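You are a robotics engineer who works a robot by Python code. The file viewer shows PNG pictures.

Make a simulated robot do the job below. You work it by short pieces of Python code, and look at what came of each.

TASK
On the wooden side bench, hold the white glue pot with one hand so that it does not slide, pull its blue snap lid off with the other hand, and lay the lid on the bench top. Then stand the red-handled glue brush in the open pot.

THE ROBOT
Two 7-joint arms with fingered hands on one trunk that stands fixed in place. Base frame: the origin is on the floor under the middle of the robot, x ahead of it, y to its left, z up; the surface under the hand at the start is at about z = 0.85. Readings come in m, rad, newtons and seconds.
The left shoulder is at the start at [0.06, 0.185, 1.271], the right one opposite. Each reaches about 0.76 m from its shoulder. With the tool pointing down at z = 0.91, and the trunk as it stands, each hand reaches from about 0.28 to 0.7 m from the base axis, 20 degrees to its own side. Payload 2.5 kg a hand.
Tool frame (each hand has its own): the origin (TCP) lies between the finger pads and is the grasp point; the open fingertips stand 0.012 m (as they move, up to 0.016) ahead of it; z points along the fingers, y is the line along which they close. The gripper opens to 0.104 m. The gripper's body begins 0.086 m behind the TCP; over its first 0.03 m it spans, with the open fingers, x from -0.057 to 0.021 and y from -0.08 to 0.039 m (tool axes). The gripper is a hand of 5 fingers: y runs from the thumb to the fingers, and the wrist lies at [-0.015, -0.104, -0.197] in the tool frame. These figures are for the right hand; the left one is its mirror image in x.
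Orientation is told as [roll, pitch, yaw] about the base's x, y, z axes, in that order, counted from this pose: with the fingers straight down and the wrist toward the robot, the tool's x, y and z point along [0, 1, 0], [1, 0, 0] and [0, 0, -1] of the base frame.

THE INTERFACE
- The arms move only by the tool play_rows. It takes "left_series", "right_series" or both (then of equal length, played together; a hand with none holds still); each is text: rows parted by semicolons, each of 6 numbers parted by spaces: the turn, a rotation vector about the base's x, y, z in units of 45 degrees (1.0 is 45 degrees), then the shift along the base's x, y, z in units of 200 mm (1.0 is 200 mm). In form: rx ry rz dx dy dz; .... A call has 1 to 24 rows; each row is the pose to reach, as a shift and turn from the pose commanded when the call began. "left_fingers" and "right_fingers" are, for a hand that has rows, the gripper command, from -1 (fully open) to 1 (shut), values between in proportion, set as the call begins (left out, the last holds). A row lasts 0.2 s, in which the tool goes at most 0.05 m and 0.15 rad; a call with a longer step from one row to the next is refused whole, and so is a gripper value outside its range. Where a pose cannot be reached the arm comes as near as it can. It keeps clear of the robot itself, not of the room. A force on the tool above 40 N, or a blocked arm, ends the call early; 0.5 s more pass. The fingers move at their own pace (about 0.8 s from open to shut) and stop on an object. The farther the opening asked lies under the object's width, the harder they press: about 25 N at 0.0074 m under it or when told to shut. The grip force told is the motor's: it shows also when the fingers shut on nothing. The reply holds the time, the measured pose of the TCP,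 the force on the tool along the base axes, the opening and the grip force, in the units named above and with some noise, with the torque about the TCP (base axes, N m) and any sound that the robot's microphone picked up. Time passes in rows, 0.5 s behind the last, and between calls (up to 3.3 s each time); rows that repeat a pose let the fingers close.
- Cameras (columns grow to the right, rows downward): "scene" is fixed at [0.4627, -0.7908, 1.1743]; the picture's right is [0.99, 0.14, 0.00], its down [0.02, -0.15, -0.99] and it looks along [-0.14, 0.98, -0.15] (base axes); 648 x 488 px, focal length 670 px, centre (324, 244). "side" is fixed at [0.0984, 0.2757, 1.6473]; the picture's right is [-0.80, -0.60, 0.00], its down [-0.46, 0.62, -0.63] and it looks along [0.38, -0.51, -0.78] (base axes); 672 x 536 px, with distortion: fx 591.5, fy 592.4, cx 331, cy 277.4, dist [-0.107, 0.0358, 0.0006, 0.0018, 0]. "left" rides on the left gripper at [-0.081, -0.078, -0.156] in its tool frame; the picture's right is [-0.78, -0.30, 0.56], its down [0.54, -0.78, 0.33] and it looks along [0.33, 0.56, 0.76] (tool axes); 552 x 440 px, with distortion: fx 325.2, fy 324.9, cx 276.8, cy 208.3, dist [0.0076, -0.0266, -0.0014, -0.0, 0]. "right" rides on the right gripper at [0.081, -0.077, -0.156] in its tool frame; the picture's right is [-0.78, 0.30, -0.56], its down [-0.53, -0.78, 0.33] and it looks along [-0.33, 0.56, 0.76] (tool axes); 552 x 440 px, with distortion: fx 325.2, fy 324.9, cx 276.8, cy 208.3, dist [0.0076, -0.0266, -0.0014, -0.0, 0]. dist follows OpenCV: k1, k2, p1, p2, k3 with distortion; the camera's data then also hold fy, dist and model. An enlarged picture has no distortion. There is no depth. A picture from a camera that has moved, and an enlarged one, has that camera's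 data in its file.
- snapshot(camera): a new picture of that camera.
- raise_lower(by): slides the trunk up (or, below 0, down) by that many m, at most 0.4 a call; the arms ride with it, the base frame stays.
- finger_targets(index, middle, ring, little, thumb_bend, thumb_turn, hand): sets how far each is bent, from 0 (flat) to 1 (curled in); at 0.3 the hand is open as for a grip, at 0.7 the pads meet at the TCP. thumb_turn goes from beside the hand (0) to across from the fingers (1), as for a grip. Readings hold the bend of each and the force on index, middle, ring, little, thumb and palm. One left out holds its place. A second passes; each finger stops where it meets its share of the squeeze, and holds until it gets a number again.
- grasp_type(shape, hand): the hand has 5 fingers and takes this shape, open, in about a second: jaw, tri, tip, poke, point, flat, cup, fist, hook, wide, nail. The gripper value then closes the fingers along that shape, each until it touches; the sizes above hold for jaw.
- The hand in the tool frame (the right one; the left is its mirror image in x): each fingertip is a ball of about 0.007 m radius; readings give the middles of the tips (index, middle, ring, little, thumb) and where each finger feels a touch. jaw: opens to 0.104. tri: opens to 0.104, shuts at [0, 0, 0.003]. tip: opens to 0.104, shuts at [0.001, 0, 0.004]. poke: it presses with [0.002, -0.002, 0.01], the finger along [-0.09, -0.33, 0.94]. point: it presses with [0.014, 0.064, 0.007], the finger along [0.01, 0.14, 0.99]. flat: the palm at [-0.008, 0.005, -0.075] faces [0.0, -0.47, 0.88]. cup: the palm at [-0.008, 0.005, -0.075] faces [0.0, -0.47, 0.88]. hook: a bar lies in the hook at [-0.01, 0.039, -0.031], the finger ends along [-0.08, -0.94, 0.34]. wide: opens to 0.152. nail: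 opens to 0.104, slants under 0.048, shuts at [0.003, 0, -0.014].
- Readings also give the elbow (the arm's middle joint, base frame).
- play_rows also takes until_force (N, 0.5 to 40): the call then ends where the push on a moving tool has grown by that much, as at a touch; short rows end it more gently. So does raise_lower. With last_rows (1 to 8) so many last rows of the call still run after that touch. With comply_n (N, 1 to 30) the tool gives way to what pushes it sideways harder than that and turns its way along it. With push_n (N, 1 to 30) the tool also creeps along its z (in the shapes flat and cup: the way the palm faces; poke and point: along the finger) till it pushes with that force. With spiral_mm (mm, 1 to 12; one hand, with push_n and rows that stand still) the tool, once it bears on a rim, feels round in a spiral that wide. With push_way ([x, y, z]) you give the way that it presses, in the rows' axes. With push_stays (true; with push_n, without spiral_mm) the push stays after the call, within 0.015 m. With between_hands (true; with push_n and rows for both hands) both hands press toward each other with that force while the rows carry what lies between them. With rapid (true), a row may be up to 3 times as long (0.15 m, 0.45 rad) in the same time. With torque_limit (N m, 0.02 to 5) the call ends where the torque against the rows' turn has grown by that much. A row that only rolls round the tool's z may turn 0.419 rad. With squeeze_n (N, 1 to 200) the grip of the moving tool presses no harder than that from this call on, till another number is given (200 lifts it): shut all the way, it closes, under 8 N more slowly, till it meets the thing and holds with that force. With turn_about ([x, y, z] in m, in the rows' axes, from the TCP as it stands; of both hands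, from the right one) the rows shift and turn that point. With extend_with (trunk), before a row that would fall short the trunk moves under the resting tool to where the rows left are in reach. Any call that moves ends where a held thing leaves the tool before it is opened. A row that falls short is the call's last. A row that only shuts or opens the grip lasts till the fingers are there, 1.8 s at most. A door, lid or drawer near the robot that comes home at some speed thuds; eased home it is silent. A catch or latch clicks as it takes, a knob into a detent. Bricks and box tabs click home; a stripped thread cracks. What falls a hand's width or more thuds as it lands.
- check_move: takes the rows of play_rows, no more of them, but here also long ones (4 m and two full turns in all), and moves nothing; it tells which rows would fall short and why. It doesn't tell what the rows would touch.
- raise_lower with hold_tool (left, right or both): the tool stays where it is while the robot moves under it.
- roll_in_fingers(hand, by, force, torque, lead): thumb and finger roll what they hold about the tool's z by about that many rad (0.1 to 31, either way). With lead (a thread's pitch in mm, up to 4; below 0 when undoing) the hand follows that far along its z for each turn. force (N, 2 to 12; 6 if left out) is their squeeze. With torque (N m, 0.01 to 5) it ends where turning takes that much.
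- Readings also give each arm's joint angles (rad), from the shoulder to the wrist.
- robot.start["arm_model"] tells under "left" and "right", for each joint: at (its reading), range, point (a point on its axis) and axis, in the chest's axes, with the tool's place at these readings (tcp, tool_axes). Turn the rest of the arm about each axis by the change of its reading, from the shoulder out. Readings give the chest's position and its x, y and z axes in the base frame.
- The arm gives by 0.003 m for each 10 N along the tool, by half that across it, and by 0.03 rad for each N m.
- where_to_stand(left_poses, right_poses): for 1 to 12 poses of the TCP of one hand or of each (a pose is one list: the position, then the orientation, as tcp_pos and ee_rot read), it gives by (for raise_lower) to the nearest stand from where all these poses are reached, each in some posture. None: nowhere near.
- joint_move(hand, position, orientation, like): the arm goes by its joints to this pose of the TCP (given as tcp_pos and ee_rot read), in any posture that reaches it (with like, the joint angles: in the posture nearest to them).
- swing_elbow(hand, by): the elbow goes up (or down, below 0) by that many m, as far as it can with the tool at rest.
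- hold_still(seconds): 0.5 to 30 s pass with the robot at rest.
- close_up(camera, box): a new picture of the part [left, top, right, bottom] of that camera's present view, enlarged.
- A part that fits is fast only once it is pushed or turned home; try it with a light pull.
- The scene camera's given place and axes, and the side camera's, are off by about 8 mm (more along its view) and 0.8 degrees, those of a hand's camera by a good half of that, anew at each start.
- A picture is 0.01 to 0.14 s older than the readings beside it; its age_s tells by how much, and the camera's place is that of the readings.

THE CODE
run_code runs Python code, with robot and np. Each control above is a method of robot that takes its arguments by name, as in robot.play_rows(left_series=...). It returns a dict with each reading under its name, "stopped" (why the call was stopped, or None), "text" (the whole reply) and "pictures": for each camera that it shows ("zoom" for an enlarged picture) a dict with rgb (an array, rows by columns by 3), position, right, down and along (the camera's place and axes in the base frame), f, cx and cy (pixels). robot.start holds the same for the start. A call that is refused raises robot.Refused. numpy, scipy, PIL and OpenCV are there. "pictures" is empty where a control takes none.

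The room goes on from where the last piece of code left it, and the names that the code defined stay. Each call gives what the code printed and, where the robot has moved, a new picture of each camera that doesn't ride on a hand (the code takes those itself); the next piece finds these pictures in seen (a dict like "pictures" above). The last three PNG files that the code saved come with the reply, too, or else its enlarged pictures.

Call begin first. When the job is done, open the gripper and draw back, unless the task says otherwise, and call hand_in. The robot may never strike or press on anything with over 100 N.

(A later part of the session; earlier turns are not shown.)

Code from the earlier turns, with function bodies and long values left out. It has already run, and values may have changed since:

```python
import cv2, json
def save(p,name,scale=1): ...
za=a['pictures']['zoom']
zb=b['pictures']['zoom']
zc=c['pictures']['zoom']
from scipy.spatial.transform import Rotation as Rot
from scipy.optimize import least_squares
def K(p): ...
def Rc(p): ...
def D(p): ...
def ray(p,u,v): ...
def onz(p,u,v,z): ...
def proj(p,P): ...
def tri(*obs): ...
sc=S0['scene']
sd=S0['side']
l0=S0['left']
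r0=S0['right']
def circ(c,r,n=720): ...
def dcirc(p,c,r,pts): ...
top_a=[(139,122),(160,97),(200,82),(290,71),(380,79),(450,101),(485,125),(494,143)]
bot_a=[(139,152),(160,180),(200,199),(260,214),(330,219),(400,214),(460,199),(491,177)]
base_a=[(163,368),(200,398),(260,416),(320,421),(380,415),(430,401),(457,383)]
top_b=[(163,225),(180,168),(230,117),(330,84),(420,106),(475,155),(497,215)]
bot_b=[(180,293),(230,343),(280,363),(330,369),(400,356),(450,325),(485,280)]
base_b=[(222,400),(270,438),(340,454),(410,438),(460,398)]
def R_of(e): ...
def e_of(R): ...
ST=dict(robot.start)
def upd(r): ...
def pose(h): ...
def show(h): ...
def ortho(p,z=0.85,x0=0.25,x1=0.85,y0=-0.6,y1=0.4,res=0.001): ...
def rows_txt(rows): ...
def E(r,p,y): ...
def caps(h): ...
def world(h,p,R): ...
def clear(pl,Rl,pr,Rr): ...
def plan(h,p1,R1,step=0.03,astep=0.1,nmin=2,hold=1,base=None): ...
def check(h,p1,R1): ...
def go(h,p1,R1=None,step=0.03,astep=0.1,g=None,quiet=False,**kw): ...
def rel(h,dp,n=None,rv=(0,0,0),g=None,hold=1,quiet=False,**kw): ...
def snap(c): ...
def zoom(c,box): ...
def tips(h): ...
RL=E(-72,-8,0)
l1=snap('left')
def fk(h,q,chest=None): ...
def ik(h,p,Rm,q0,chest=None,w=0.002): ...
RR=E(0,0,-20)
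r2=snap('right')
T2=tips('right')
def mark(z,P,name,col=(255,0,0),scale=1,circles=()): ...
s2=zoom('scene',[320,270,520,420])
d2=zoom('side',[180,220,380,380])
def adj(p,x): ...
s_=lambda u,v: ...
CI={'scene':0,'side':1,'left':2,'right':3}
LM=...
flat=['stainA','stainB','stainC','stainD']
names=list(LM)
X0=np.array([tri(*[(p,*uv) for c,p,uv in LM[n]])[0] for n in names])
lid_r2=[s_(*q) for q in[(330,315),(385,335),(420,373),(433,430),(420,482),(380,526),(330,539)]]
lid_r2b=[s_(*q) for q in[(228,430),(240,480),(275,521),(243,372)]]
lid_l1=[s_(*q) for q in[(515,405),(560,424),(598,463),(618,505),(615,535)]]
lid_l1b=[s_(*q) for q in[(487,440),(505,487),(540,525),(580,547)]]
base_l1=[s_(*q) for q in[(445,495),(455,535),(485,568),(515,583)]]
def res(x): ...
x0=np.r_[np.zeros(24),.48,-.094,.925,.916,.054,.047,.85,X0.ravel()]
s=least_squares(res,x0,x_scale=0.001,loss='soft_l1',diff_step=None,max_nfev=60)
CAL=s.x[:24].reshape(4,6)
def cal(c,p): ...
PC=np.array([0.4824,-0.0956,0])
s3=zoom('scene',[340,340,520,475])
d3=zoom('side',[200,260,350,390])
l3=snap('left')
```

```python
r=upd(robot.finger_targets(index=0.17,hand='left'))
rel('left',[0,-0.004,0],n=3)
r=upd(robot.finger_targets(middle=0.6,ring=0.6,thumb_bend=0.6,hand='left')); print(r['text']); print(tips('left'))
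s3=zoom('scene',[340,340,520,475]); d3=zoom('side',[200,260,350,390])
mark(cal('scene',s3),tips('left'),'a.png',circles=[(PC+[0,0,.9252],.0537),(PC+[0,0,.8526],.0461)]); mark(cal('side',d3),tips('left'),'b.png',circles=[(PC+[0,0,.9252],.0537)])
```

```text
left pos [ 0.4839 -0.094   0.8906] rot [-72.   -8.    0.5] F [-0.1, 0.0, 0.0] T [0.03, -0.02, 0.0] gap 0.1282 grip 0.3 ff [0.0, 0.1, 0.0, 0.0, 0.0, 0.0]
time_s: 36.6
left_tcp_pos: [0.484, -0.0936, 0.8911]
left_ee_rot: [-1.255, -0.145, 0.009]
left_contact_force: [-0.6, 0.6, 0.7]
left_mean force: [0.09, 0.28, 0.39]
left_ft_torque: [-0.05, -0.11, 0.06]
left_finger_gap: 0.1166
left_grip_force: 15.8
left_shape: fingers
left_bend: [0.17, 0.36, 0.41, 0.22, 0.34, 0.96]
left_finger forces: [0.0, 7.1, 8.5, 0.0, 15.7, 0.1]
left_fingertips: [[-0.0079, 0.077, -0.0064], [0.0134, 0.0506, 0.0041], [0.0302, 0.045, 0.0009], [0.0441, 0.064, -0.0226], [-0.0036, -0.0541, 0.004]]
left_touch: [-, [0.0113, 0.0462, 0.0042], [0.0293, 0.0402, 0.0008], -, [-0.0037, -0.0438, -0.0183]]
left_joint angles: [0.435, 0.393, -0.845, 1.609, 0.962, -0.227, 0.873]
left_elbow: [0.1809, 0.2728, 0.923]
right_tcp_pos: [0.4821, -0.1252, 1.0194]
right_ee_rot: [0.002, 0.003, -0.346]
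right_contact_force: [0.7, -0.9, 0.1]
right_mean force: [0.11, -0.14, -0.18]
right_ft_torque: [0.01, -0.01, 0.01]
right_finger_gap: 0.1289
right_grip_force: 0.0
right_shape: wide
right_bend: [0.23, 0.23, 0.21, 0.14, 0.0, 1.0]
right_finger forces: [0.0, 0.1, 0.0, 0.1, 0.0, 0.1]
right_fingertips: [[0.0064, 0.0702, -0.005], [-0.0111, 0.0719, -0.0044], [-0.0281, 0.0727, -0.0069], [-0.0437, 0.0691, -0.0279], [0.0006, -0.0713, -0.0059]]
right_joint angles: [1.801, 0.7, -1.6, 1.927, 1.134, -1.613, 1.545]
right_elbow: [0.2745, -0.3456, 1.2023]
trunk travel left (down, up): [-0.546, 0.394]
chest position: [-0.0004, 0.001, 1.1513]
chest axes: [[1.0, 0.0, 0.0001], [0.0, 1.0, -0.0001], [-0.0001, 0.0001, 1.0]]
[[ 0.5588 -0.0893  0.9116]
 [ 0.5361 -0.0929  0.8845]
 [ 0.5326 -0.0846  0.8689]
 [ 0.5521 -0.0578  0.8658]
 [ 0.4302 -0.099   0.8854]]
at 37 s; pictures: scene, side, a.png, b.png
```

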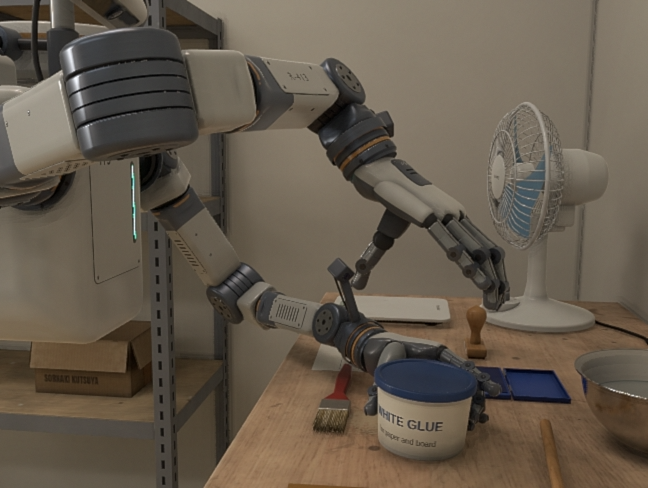

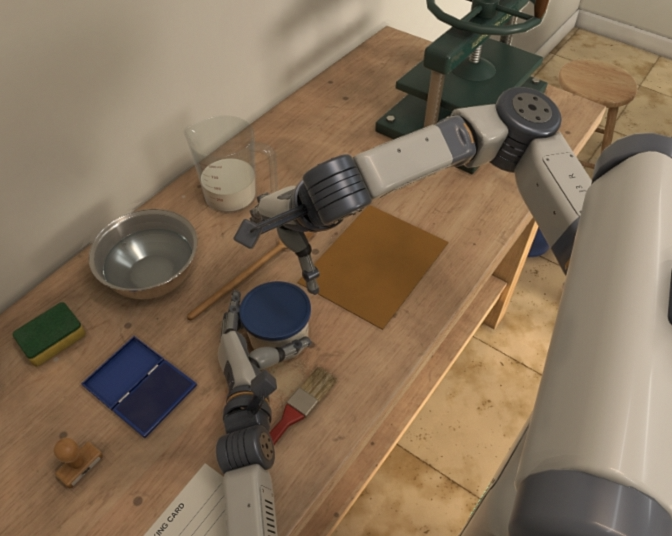

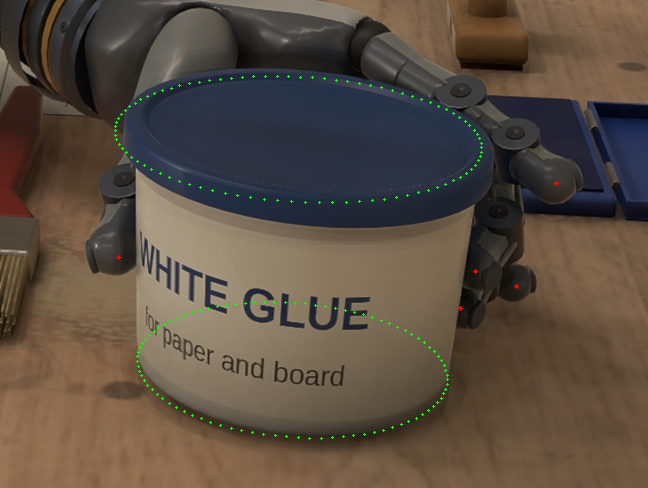

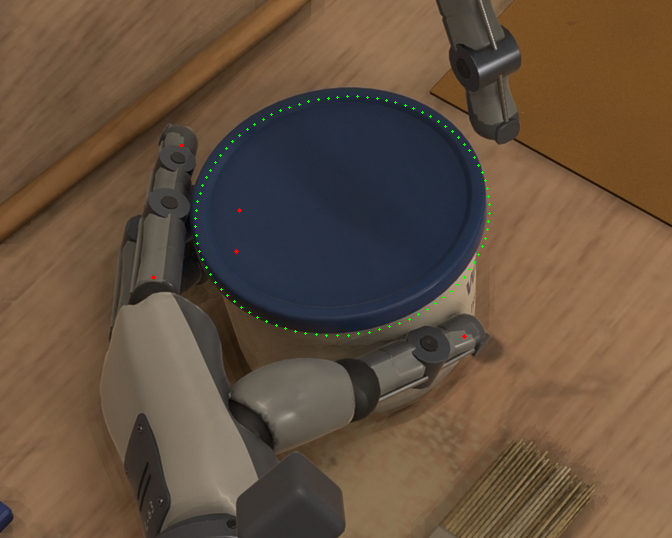

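```python
cs,cd=cal('scene',s3),cal('side',d3)
for n,a,b in(('DIP .26',(497,146),(187,172)),('PIP .26',(456,97),(167,211)),('DIP .17',(515,133),(178,158)),('PIP .17',(460,91),(170,203)),('thumb IP',(122,178),(428,343)),('knuckle',(366,42),(152,297))):
    X,e=tri((cs,*a),(cd,*b)); print(n,X,e,'radius',np.hypot(*(X-PC)[:2]).round(4))
p,Rm=pose('left')
for t in ST['left_touch']:
    if t is not None and not isinstance(t,str): print(p+Rm@np.array(t))
```

```text
DIP .26 [ 0.5432 -0.0779  0.9185] [0.0008, 0.0008] radius 0.0633
PIP .26 [ 0.5325 -0.0567  0.9261] [0.0008, 0.0008] radius 0.0634
DIP .17 [ 0.548  -0.0786  0.9229] [0.0005, 0.0005] radius 0.0678
PIP .17 [ 0.533  -0.0589  0.9286] [0.0004, 0.0004] radius 0.0625
thumb IP [ 0.4305 -0.0802  0.9033] [0.0005, 0.0005] radius 0.0541
knuckle [ 0.5068 -0.0231  0.9323] [0.0016, 0.0016] radius 0.0765
[ 0.5315 -0.0937  0.8859]
[ 0.5278 -0.0849  0.8691]
[ 0.4392 -0.0778  0.8939]
at 37 s; pictures: none, as the robot has not moved
```

```python
r=upd(robot.finger_targets(index=0.0,middle=0.22,ring=0.22,little=0.15,thumb_bend=0.15,hand='left')); show('left'); print(ST['left_bend'],ST['left_fingertips'])
RL=E(-68,-15,0)
go('left',PC+[0.003,0.006,0.885],RL,step=0.003,astep=0.03,until_force=3); print(tips('left'),ST['left_elbow'])
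s3=zoom('scene',[300,320,520,480]); d3=zoom('side',[200,260,350,390])
mark(cal('scene',s3),tips('left'),'a.png',circles=[(PC+[0,0,.9252],.0537),(PC+[0,0,.8526],.0461)]); mark(cal('side',d3),tips('left'),'b.png',circles=[(PC+[0,0,.9252],.0537)])
```

```text
left pos [ 0.4839 -0.0939  0.8907] rot [-72.1  -8.    0.4] F [-0.4, 0.0, 0.2] T [-0.01, -0.03, 0.0] gap 0.1539 grip 0.1 ff [0.0, 0.1, 0.0, 0.0, 0.0, 0.1]
[0.01, 0.22, 0.22, 0.14, 0.12, 1.0] [[-0.012, 0.0962, -0.0234], [0.0108, 0.0733, 0.0015], [0.0288, 0.0716, -0.0036], [0.0482, 0.0681, -0.0279], [0.0045, -0.071, -0.0041]]
left pos [ 0.4836 -0.0893  0.8858] rot [-67.8 -14.8  -0.3] F [1.0, 0.2, -0.3] T [0.0, -0.01, 0.0] gap 0.1543 grip 0.0 ff [0.0, 0.0, 0.0, 0.1, 0.0, 0.1]
[[ 0.5718 -0.071   0.9303]
 [ 0.5572 -0.087   0.8944]
 [ 0.5594 -0.0755  0.8797]
 [ 0.5584 -0.0457  0.8703]
 [ 0.4157 -0.0834  0.8651]] [0.1761, 0.2793, 0.9279]
at 39 s; pictures: scene, side, a.png, b.png
```

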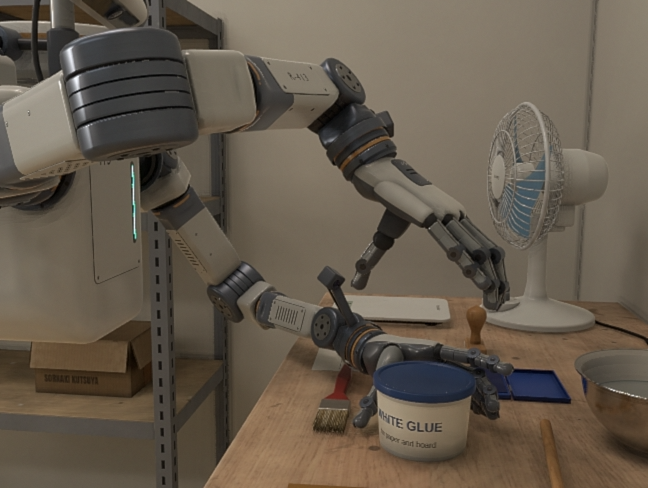

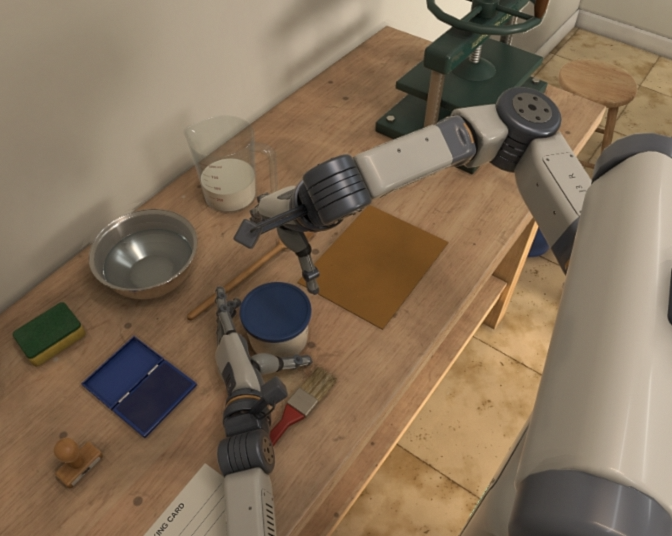

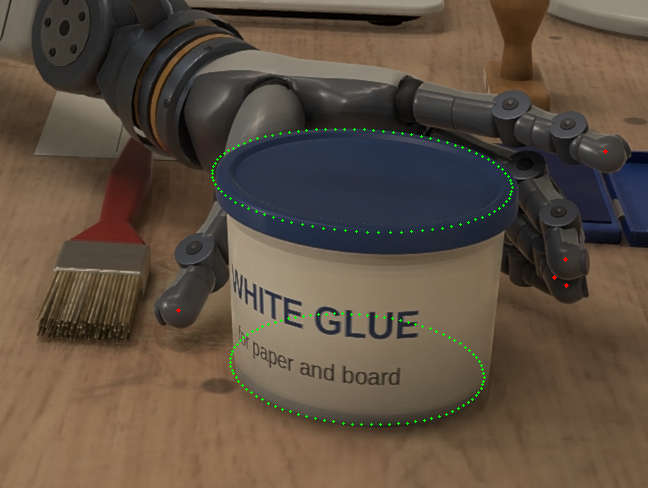

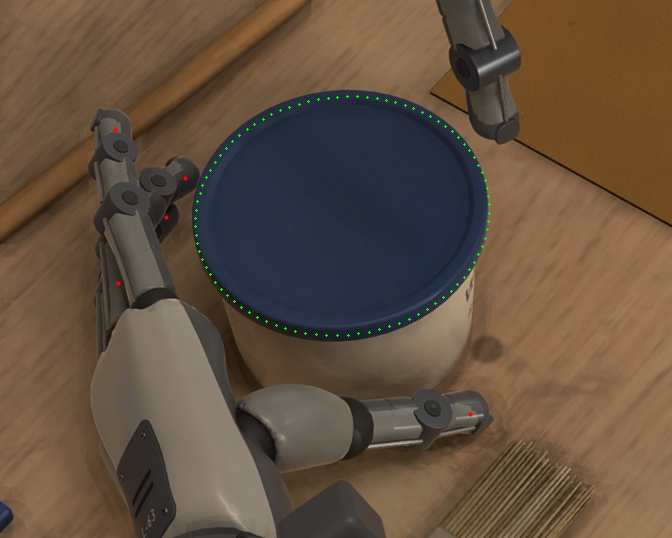

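```python
PC=np.array([0.4844,-0.0965,0])
rel('left',[0.001,-0.003,0],n=3)
r=upd(robot.finger_targets(middle=0.7,ring=0.7,thumb_bend=0.7,hand='left')); r=upd(robot.hold_still(seconds=1.0)); show('left'); print(tips('left'))
def touches(h):
    p,Rm=pose(h); return [None if (t is None or isinstance(t,str)) else (p+Rm@np.array(t)).round(4).tolist() for t in ST.get(h+'_touch',[])]
print(touches('left'))
s3=zoom('scene',[340,340,520,475]); d3=zoom('side',[200,260,350,390])
mark(cal('scene',s3),tips('left'),'a.png',circles=[(PC+[0,0,.9252],.0537),(PC+[0,0,.8526],.0461)]); mark(cal('side',d3),tips('left'),'b.png',circles=[(PC+[0,0,.9252],.0537)])
```

```text
left pos [ 0.4861 -0.0928  0.8858] rot [-67.8 -14.8  -0.5] F [0.2, 0.2, 0.7] T [0.01, -0.04, -0.03] gap 0.1543 grip 0.0 ff [0.0, 0.0, 0.0, 0.0, 0.0, 0.0]
left pos [ 0.486  -0.0927  0.886 ] rot [-67.7 -15.1  -0.3] F [-0.8, -0.8, 0.5] T [-0.01, -0.18, -0.03] gap 0.1314 grip 15.8 ff [0.0, 8.0, 7.5, 0.0, 15.5, 0.0]
[[ 0.574  -0.0744  0.9309]
 [ 0.5452 -0.0935  0.8847]
 [ 0.5409 -0.0829  0.8666]
 [ 0.5609 -0.0491  0.8708]
 [ 0.4409 -0.0968  0.8712]]
[None, [0.5411, -0.0931, 0.8855], [0.5369, -0.0839, 0.8677], None, [0.4471, -0.0975, 0.8718]]
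at 43 s; pictures: scene, side, a.png, b.png
```

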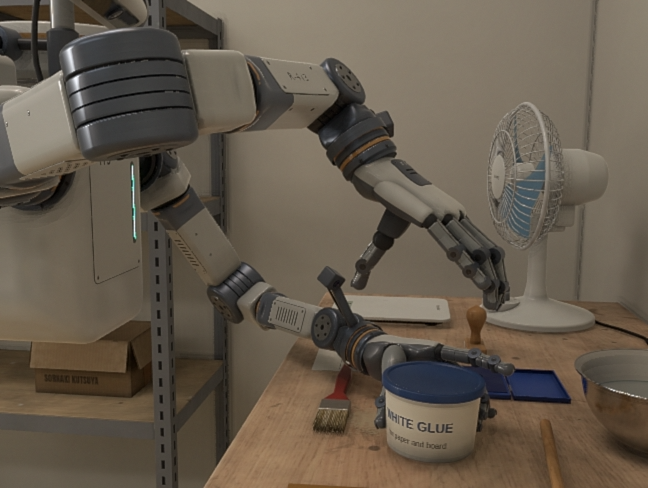

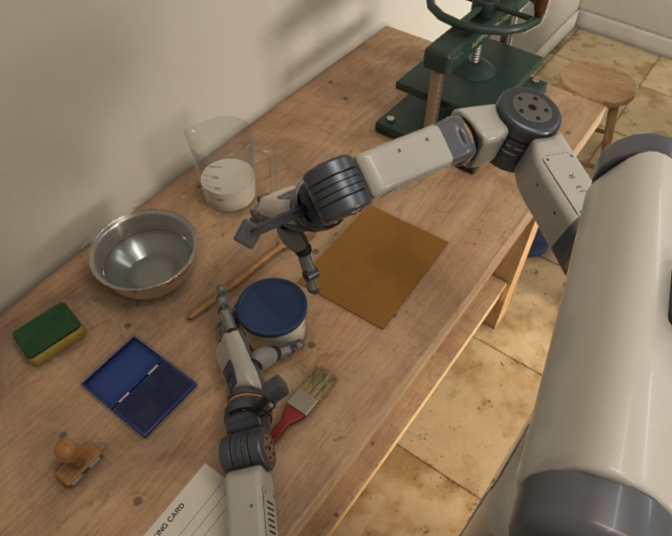

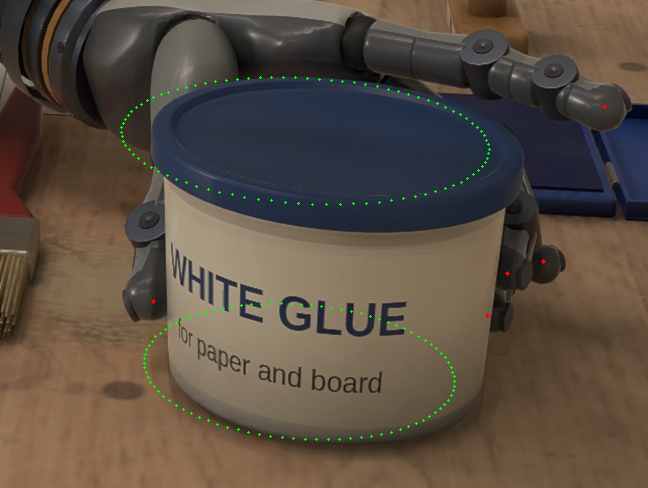

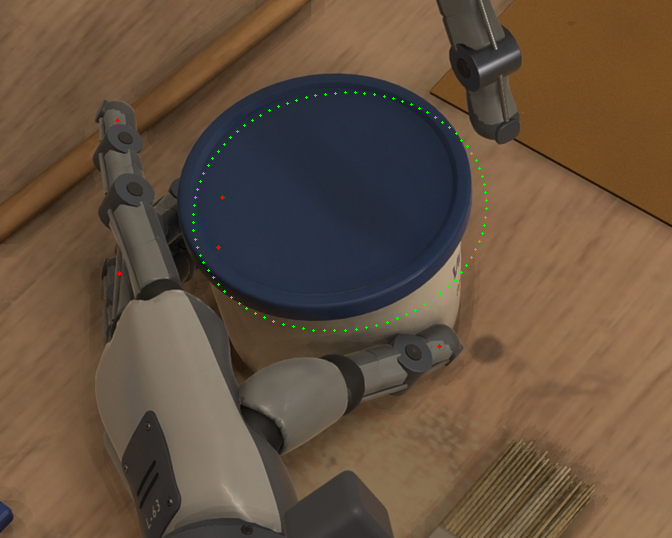

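```python
def circ3(c,Rm,dz,r,n=1500):
    t=np.linspace(0,2*np.pi,n,endpoint=False); return np.c_[r*np.cos(t),r*np.sin(t),np.full(n,dz)]@Rm.T+c
def blue_edge(p):
    im=np.asarray(p['rgb']).astype(int); m=((im[...,2]-im[...,0])>8)&(im[...,2]>im[...,1]+5)
    return m.astype(np.uint8)
def hull_dist(p,P3,pts):
    q=proj(p,P3).astype(np.float32); H=cv2.convexHull(q)
    return np.array([cv2.pointPolygonTest(H,(float(a),float(b)),True) for a,b in pts])
def lid_outline(p,seed):
    m=blue_edge(p); m=cv2.morphologyEx(m,cv2.MORPH_OPEN,np.ones((5,5),np.uint8))
    n,lab=cv2.connectedComponents(m); k=lab[seed[1],seed[0]]
    cs,_=cv2.findContours((lab==k).astype(np.uint8),cv2.RETR_EXTERNAL,cv2.CHAIN_APPROX_NONE)
    return max(cs,key=len)[::12,0].astype(float)
def lidpts(c,Rm,r=0.0537,hh=0.009):
    return np.r_[circ3(c,Rm,0,r-0.0012,200),circ3(c,Rm,-0.0012,r,200),circ3(c,Rm,-hh,r,200)]
def fitlid(obs,x0):
    def f(x): 
        P=lidpts(x[:3],Rot.from_rotvec([x[3],x[4],0]).as_matrix())
        return np.concatenate([hull_dist(p,P,pts) for p,pts in obs])
    def jac(x): return np.array([(f(x+d)-f(x-d))/(2*d.max()) for d in np.diag([1e-4]*3+[2e-3]*2)]).T
    s=least_squares(f,x0,jac=jac,loss='cauchy',f_scale=1.5,x_scale=[1e-3]*3+[1e-2]*2)
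    print('lid top',s.x[:3],'tilt deg',np.degrees(s.x[3:]).round(2),'med res',np.median(np.abs(s.fun)).round(2)); return s.x
x=fitlid([(cal('scene',za),lid_outline(za,(316,135))),(cal('side',zb),lid_outline(zb,(331,216)))],[.4824,-.0956,.926,0,0])
x=fitlid([(cal('scene',s3),lid_outline(s3,(330,140))),(cal('side',d3),lid_outline(d3,(325,190)))],[.494,-.097,.926,0,0])
```

```text
lid top [ 0.4829 -0.0955  0.9266] tilt deg [-0.98  0.44] med res 1.1
lid top [ 0.4943 -0.0991  0.9276] tilt deg [-0.89  1.41] med res 1.14
at 43 s; pictures: none, as the robot has not moved
```

```python
rel('left',[-0.009,0.002,0],n=8,rv=[0,np.radians(-1.2),0])
r=upd(robot.hold_still(seconds=0.6)); print(r['left_mean force'],r['left_ft_torque'])
rel('left',[0,0,-0.0015],n=3)
r=upd(robot.hold_still(seconds=0.6)); print(r['left_mean force'],r['left_ft_torque']); print(touches('left'))
s3=zoom('scene',[340,340,520,475]); d3=zoom('side',[200,260,350,390])
x=fitlid([(cal('scene',s3),lid_outline(s3,(330,140))),(cal('side',d3),lid_outline(d3,(325,190)))],[.485,-.097,.926,0,0])
save(s3,'a.png')
```

```text
left pos [ 0.4773 -0.0902  0.8854] rot [-67.7 -16.2  -0.3] F [0.4, 0.9, 0.7] T [-0.02, -0.13, -0.01] gap 0.1314 grip 15.9 ff [0.0, 8.4, 8.0, 0.0, 15.3, 0.0]
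[0.71, 0.18, 0.18] [0.02, -0.13, 0.02]
left pos [ 0.4768 -0.0903  0.8851] rot [-67.8 -16.3  -0.5] F [-0.3, -0.1, 1.4] T [-0.01, -0.09, 0.02] gap 0.1314 grip 16.1 ff [0.1, 8.2, 7.8, 0.1, 15.5, 0.0]
[0.05, -0.21, 2.09] [0.02, -0.08, 0.01]
[None, [0.5319, -0.0917, 0.886], [0.528, -0.081, 0.8677], None, [0.4372, -0.0952, 0.8701]]
lid top [ 0.4848 -0.097   0.9267] tilt deg [-0.77  0.24] med res 1.28
at 47 s; pictures: scene, side, a.png
```

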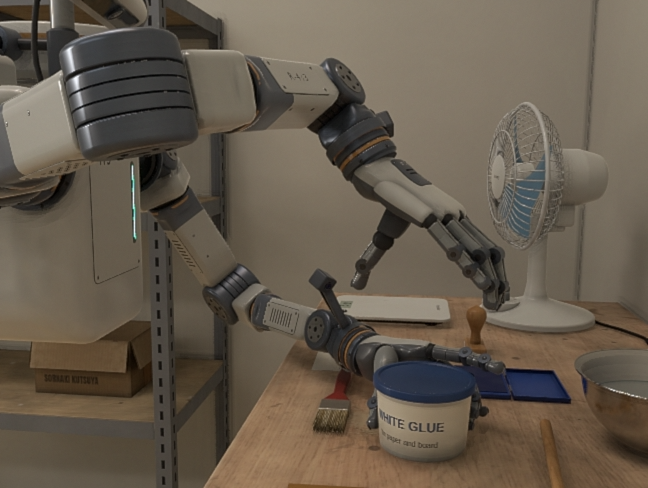

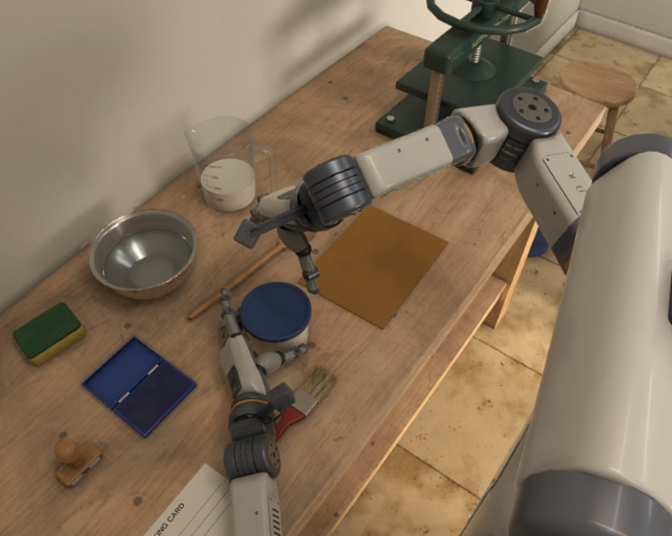

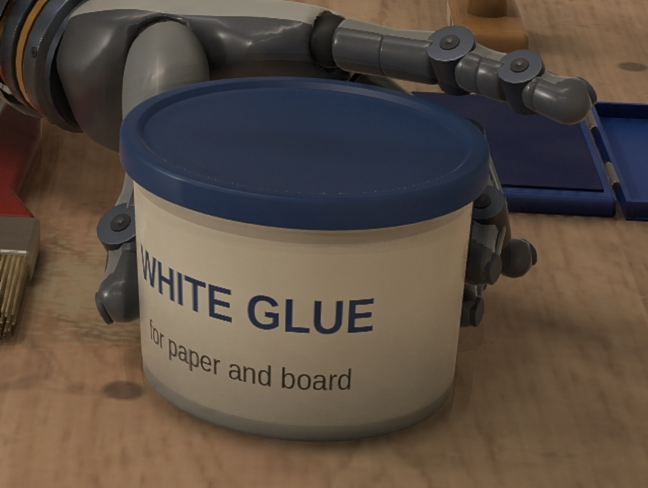

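```python
PC=np.array([0.4848,-0.097,0]); RR=E(0,0,-15)
pg=PC+RR@np.array([0.005,0,0])+[0,0,0.923]
print([(float(a),b) for a,b in clear(*pose('left'),pg,RR)][:8]); print([(float(a),b) for a,b in clear(*pose('left'),pg,RR) if 'cam' in b])
check('right',pg,RR)
go('right',pg+[0,0,0.03],RR,step=0.012); go('right',pg+[0,0,0.012],RR,step=0.005,until_force=4); show('left'); print(tips('right'))
def look(h='right',sb=[340,330,520,465],db=[200,250,350,380],circles=None,cam=True):
    global s3,d3,h3
    cc=[(PC+[0,0,.9255],.0537)] if circles is None else circles
    s3=zoom('scene',sb); d3=zoom('side',db)
    mark(cal('scene',s3),tips(h),'a.png',circles=cc); mark(cal('side',d3),tips(h),'b.png',circles=cc)
    if cam: h3=snap(h); mark(cal(h,h3),tips(h),'c.png',scale=1.5,circles=cc)
look()
```

```text
[(0.006, ('index', 'index')), (0.013, ('index', 'middle')), (0.019, ('middle', 'index')), (0.024, ('thumb', 'thumb')), (0.026, ('middle', 'middle')), (0.028, ('index', 'ring')), (0.035, ('ring', 'index')), (0.041, ('middle', 'ring'))]
[]
every row is in reach
right fingertips at the last pose, as now bent (base frame): [[0.555, -0.105, 0.927], [0.552, -0.121, 0.926], [0.547, -0.138, 0.929], [0.541, -0.152, 0.95], [0.416, -0.073, 0.929]]
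right pos [ 0.4855 -0.0925  0.9541] rot [  0.1  -0.2 -15. ] F [-0.6, -0.8, 0.2] T [-0.03, -0.01, 0.0] gap 0.1289 grip 0.0 ff [0.0, 0.0, 0.0, 0.1, 0.1, 0.1]
right pos [ 0.4851 -0.0917  0.935 ] rot [ -0.1   0.3 -15. ] F [-0.1, -0.2, -0.2] T [0.0, -0.07, 0.02] gap 0.1289 grip 0.0 ff [0.1, 0.1, 0.1, 0.0, 0.0, 0.0]
left pos [ 0.4775 -0.0899  0.8848] rot [-67.8 -16.3  -0.5] F [-0.5, 0.3, 2.5] T [0.01, -0.12, 0.0] gap 0.1313 grip 15.5 ff [0.0, 8.2, 7.5, 0.0, 15.2, 0.0]
[[ 0.5546 -0.1037  0.9396]
 [ 0.5517 -0.121   0.939 ]
 [ 0.5481 -0.1377  0.9415]
 [ 0.5407 -0.1518  0.9625]
 [ 0.4164 -0.0727  0.9413]]
at 50 s; pictures: scene, side, a.png, b.png, c.png
```

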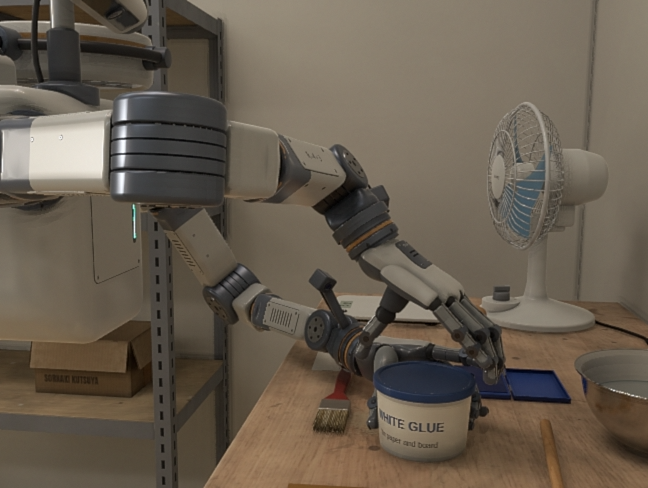

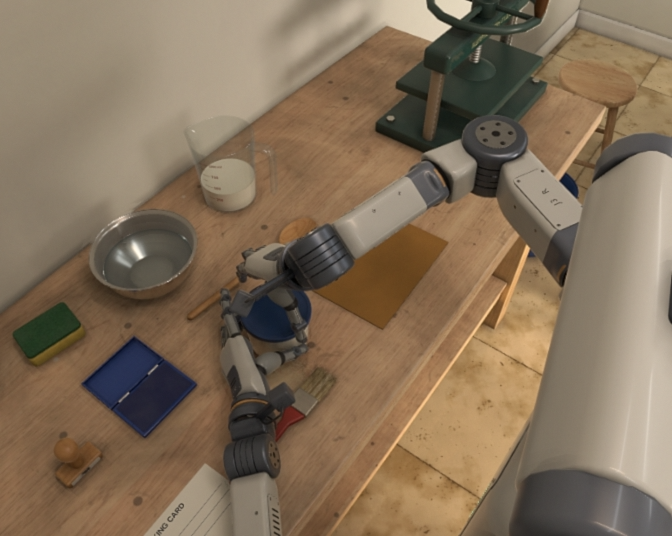

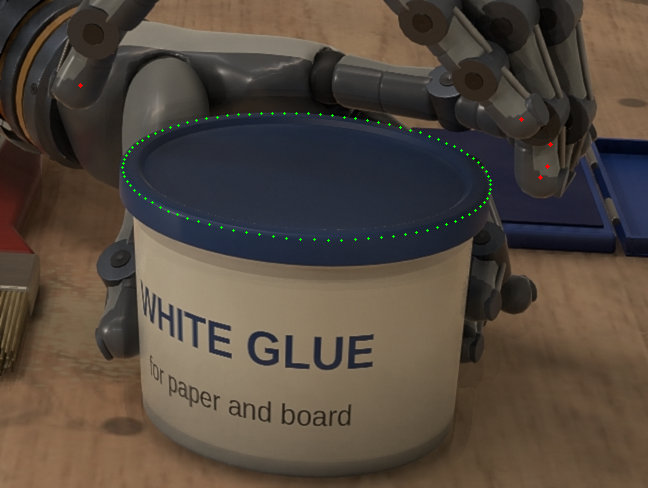

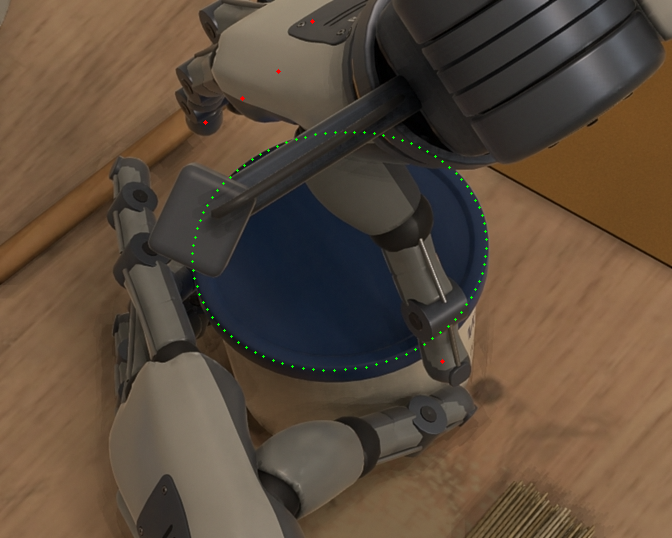

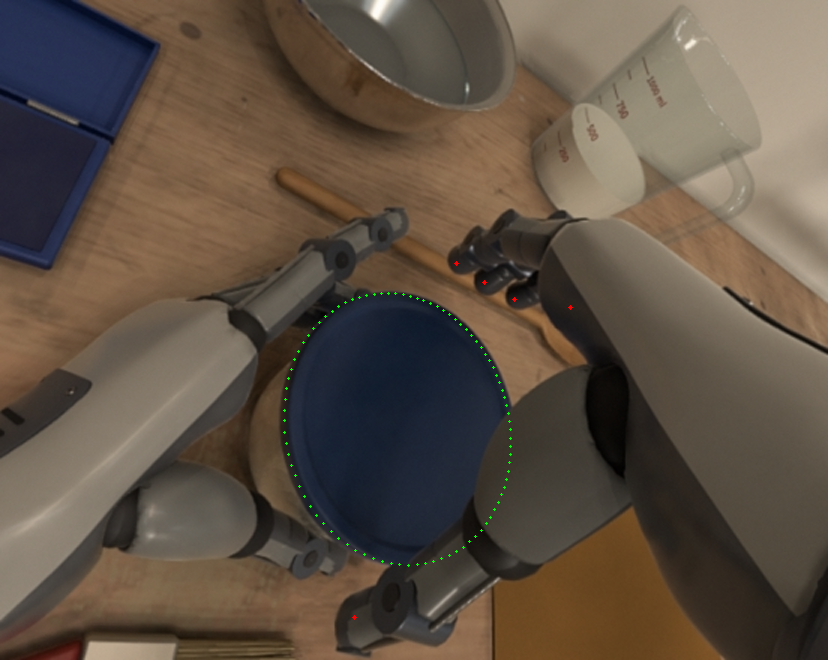

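```python
go('right',pg+[-0.0005,0,-0.0005],RR,step=0.004,until_force=4)
rel('right',[0,0,0],n=3,g=-0.54); print(tips('right'))
rel('right',[0,0,0],n=6,g=1,squeeze_n=7.5); print(tips('right'),touches('right'))
rel('right',[0,0,0],n=5,g=1,squeeze_n=200); print(tips('right'),touches('right')); show('left'); print(ST['right_mean force'],ST['left_mean force'])
look()
```

```text
right pos [ 0.4868 -0.0927  0.9216] rot [ -0.1   0.3 -15. ] F [0.3, 0.4, 0.1] T [0.02, 0.0, 0.01] gap 0.1289 grip 0.0 ff [0.0, 0.0, 0.0, 0.0, 0.1, 0.0]
right pos [ 0.4868 -0.0927  0.9217] rot [ -0.1   0.3 -15. ] F [-0.1, 1.0, -0.5] T [0.01, 0.01, 0.0] gap 0.1149 grip 0.0 ff [0.0, 0.1, 0.1, 0.0, 0.0, 0.1]
[[ 0.5511 -0.1037  0.9219]
 [ 0.5465 -0.1203  0.9195]
 [ 0.5439 -0.1365  0.9253]
 [ 0.537  -0.1507  0.9457]
 [ 0.4222 -0.0755  0.9239]]
right pos [ 0.4868 -0.0922  0.9221] rot [  0.1   0.1 -15.2] F [-0.9, -0.7, 2.2] T [-0.01, 0.09, 0.02] gap 0.0994 grip 7.7 ff [3.6, 1.9, 1.4, 0.0, 8.3, 0.0]
[[ 0.5464 -0.1023  0.9202]
 [ 0.541  -0.1181  0.9175]
 [ 0.5328 -0.1333  0.9219]
 [ 0.5275 -0.1482  0.9405]
 [ 0.4271 -0.077   0.9207]] [[0.5394, -0.0997, 0.9265], [0.5354, -0.1165, 0.9184], [0.5273, -0.1301, 0.9217], None, [0.4338, -0.0778, 0.926]]
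right pos [ 0.4865 -0.0918  0.9237] rot [  0.2   0.3 -15.2] F [-3.1, -0.4, 5.6] T [0.15, 0.33, 0.12] gap 0.105 grip 24.9 ff [13.4, 6.4, 3.4, 0.0, 26.0, 0.0]
[[ 0.5455 -0.1015  0.9215]
 [ 0.5407 -0.1177  0.9188]
 [ 0.5324 -0.1322  0.923 ]
 [ 0.5272 -0.1479  0.9417]
 [ 0.4279 -0.0762  0.9232]] [[0.539, -0.1003, 0.9262], [0.5354, -0.116, 0.9194], [0.5283, -0.1304, 0.9234], None, [0.4326, -0.0775, 0.9255]]
left pos [ 0.4774 -0.0898  0.8848] rot [-67.8 -16.3  -0.5] F [0.3, 0.3, 3.3] T [0.01, -0.18, -0.04] gap 0.1313 grip 15.9 ff [0.1, 8.6, 8.2, 0.0, 14.8, 0.1]
[-2.01, -0.63, 4.58] [1.42, 0.14, 2.39]
at 56 s; pictures: scene, side, a.png, b.png, c.png
```

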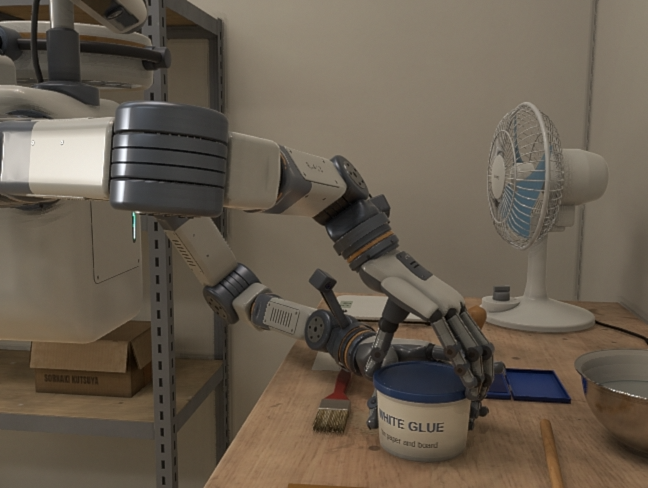

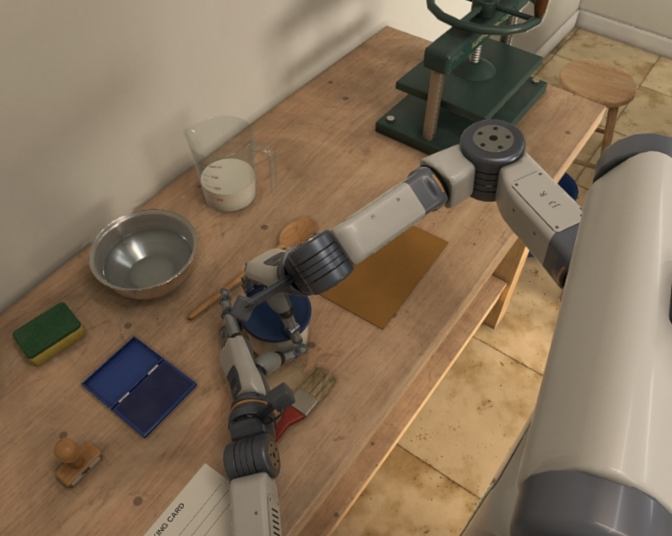

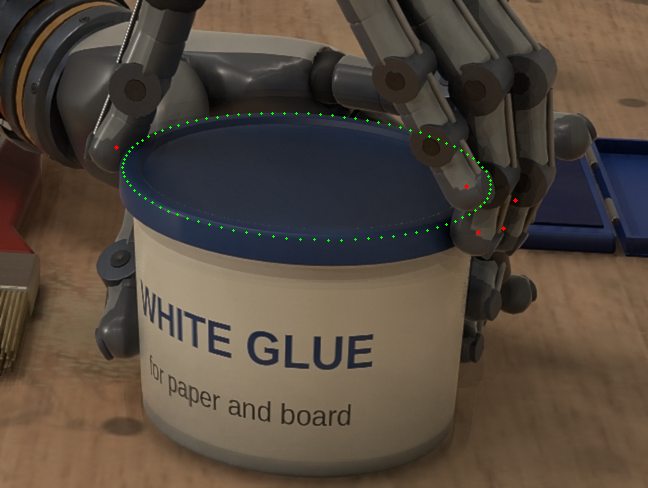

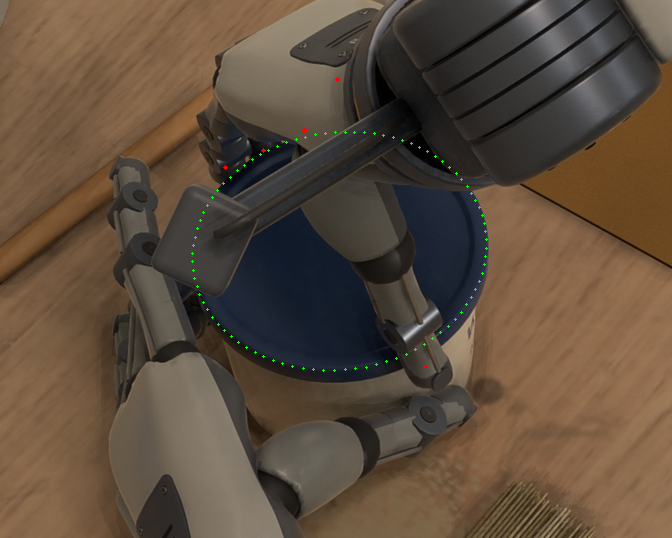

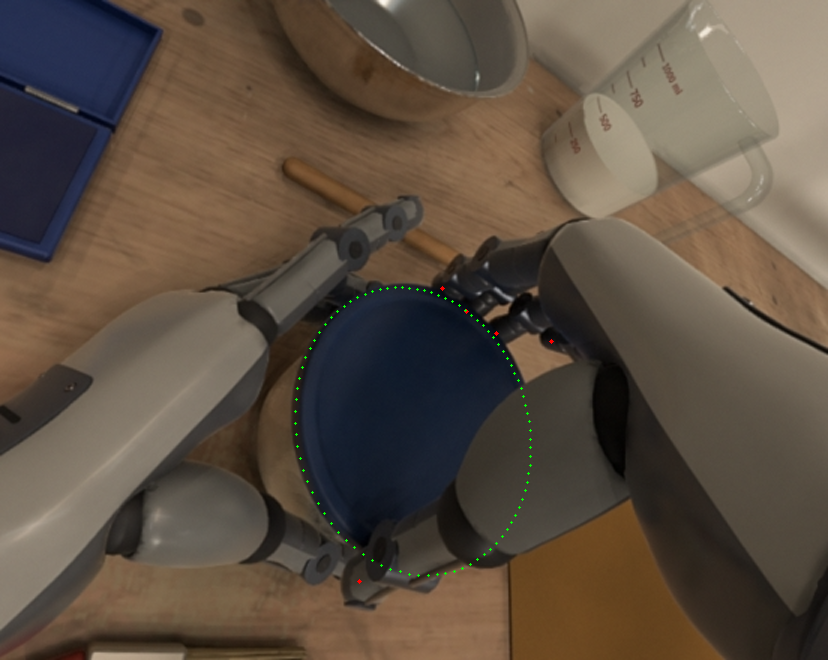

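```python
def brief():
    print('R',np.array(ST['right_tcp_pos']),'F',ST.get('right_mean force'),'T',ST['right_ft_torque'],'gap',ST['right_finger_gap'],ST['right_finger forces'],'| L',np.array(ST['left_tcp_pos']),'F',ST.get('left_mean force'),ST['left_finger forces'],[l for l in ST['text'].split('\n') if 'sound' in l or 'heard' in l])
prev=0
for i in range(6):
    r=rel('right',[0,0,0.002],n=2,hold=2,quiet=True); brief()
    f=ST['right_mean force'][2]
    if r['stopped'] or f<-16 or (prev<-4 and f>prev+2): break
    prev=f
print(touches('right'),touches('left'))
look(cam=False)
```

```text
R [ 0.4864 -0.092   0.9242] F [-1.67, -0.31, 0.99] T [0.1, 0.29, 0.15] gap 0.105 [13.2, 6.7, 3.3, 0.1, 25.2, 0.1] | L [ 0.4774 -0.0899  0.8848] F [1.56, -0.21, 2.74] [0.0, 8.5, 8.1, 0.0, 15.1, 0.0] []
R [ 0.4867 -0.093   0.9235] F [-1.91, 0.07, -3.06] T [0.14, 0.24, 0.09] gap 0.105 [12.8, 6.8, 3.3, 0.0, 24.1, 0.0] | L [ 0.4776 -0.0899  0.885 ] F [1.11, 0.53, 3.16] [0.1, 8.4, 8.0, 0.0, 15.1, 0.0] []
R [ 0.4846 -0.0917  0.9249] F [-1.96, 1.29, -4.54] T [0.11, 0.2, 0.08] gap 0.105 [12.6, 6.8, 3.2, 0.0, 23.4, 0.1] | L [ 0.4778 -0.0902  0.8852] F [2.12, -0.27, 3.18] [0.0, 8.5, 8.3, 0.0, 15.1, 0.0] []
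R [ 0.4872 -0.091   0.9297] F [-0.39, 0.3, 0.64] T [0.0, 0.08, -0.02] gap 0.105 [13.4, 7.1, 3.4, 0.1, 22.8, 0.1] | L [ 0.4774 -0.0899  0.8846] F [0.64, 0.17, 2.57] [0.0, 8.2, 7.7, 0.0, 14.9, 0.0] ['heard: pop']
[[0.5388, -0.0991, 0.9316], [0.5364, -0.1158, 0.9258], [0.5268, -0.1287, 0.9297], None, [0.4342, -0.0753, 0.9303]] [None, [0.5318, -0.0913, 0.8861], [0.5276, -0.0815, 0.8676], None, [0.4379, -0.0947, 0.8706]]
at 60 s; pictures: scene, side, a.png, b.png
```

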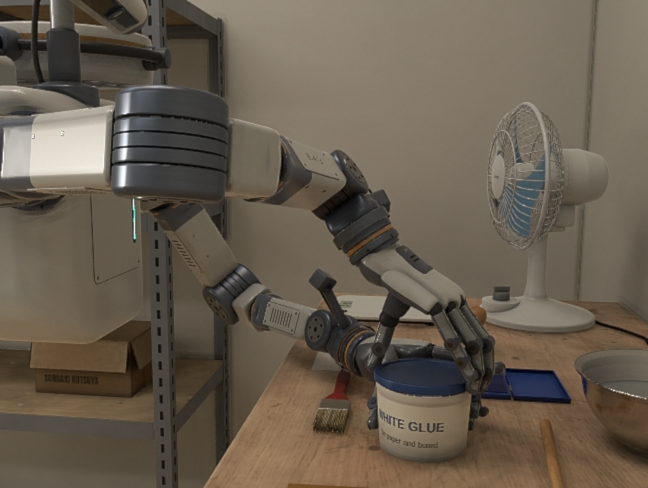

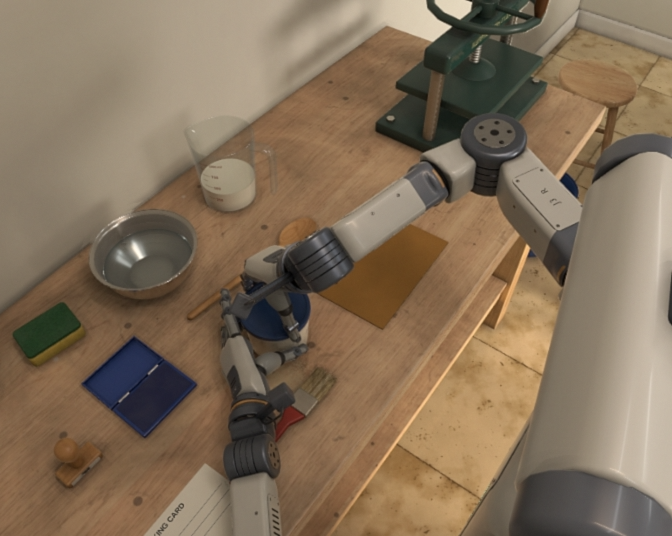

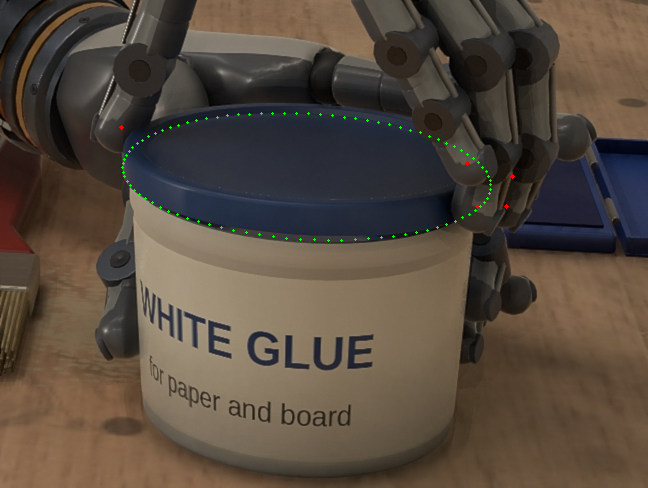

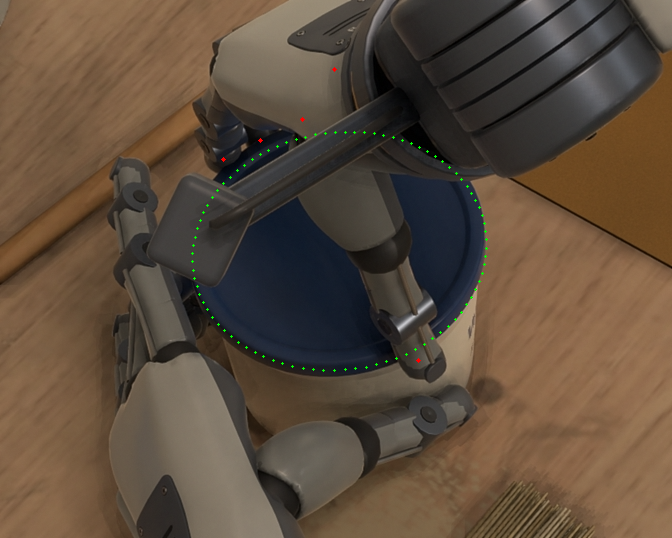

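```python
r=rel('right',[0,0,0.008],n=4,hold=2,squeeze_n=14,quiet=True); brief(); print(touches('right'))
r=rel('right',[0,0,0.03],n=6,hold=2,quiet=True); brief(); print(touches('right'))
look(sb=[330,300,530,465],db=[200,230,350,380],circles=[])
```

```text
R [ 0.4863 -0.0916  0.9381] F [0.09, 0.17, -0.25] T [0.0, 0.02, 0.01] gap 0.1021 [6.6, 4.4, 2.2, 0.0, 11.8, 0.1] | L [ 0.4775 -0.0899  0.8846] F [0.38, 0.17, 3.25] [0.0, 8.1, 7.8, 0.0, 15.1, 0.1] []
[[0.5388, -0.0996, 0.9403], [0.5351, -0.1168, 0.9343], [0.5276, -0.1294, 0.9368], None, [0.4332, -0.0767, 0.938]]
STOPPED: stopped in row 6 (right hand): the held thing left the tool; the commanded pose is now the measured one
R [ 0.4855 -0.0917  0.9605] F [0.09, 0.17, -0.25] T [-0.01, 0.02, 0.01] gap 0.0846 [0.0, 0.0, 0.0, 0.1, 0.1, 0.1] | L [ 0.4773 -0.0898  0.8847] F [0.38, 0.17, 3.25] [0.1, 8.4, 7.8, 0.1, 14.7, 0.1] []
[[0.538, -0.0997, 0.9627], [0.5343, -0.1169, 0.9567], [0.5268, -0.1295, 0.9592], None, [0.4324, -0.0768, 0.9604]]
at 64 s; pictures: scene, side, a.png, b.png, c.png
```

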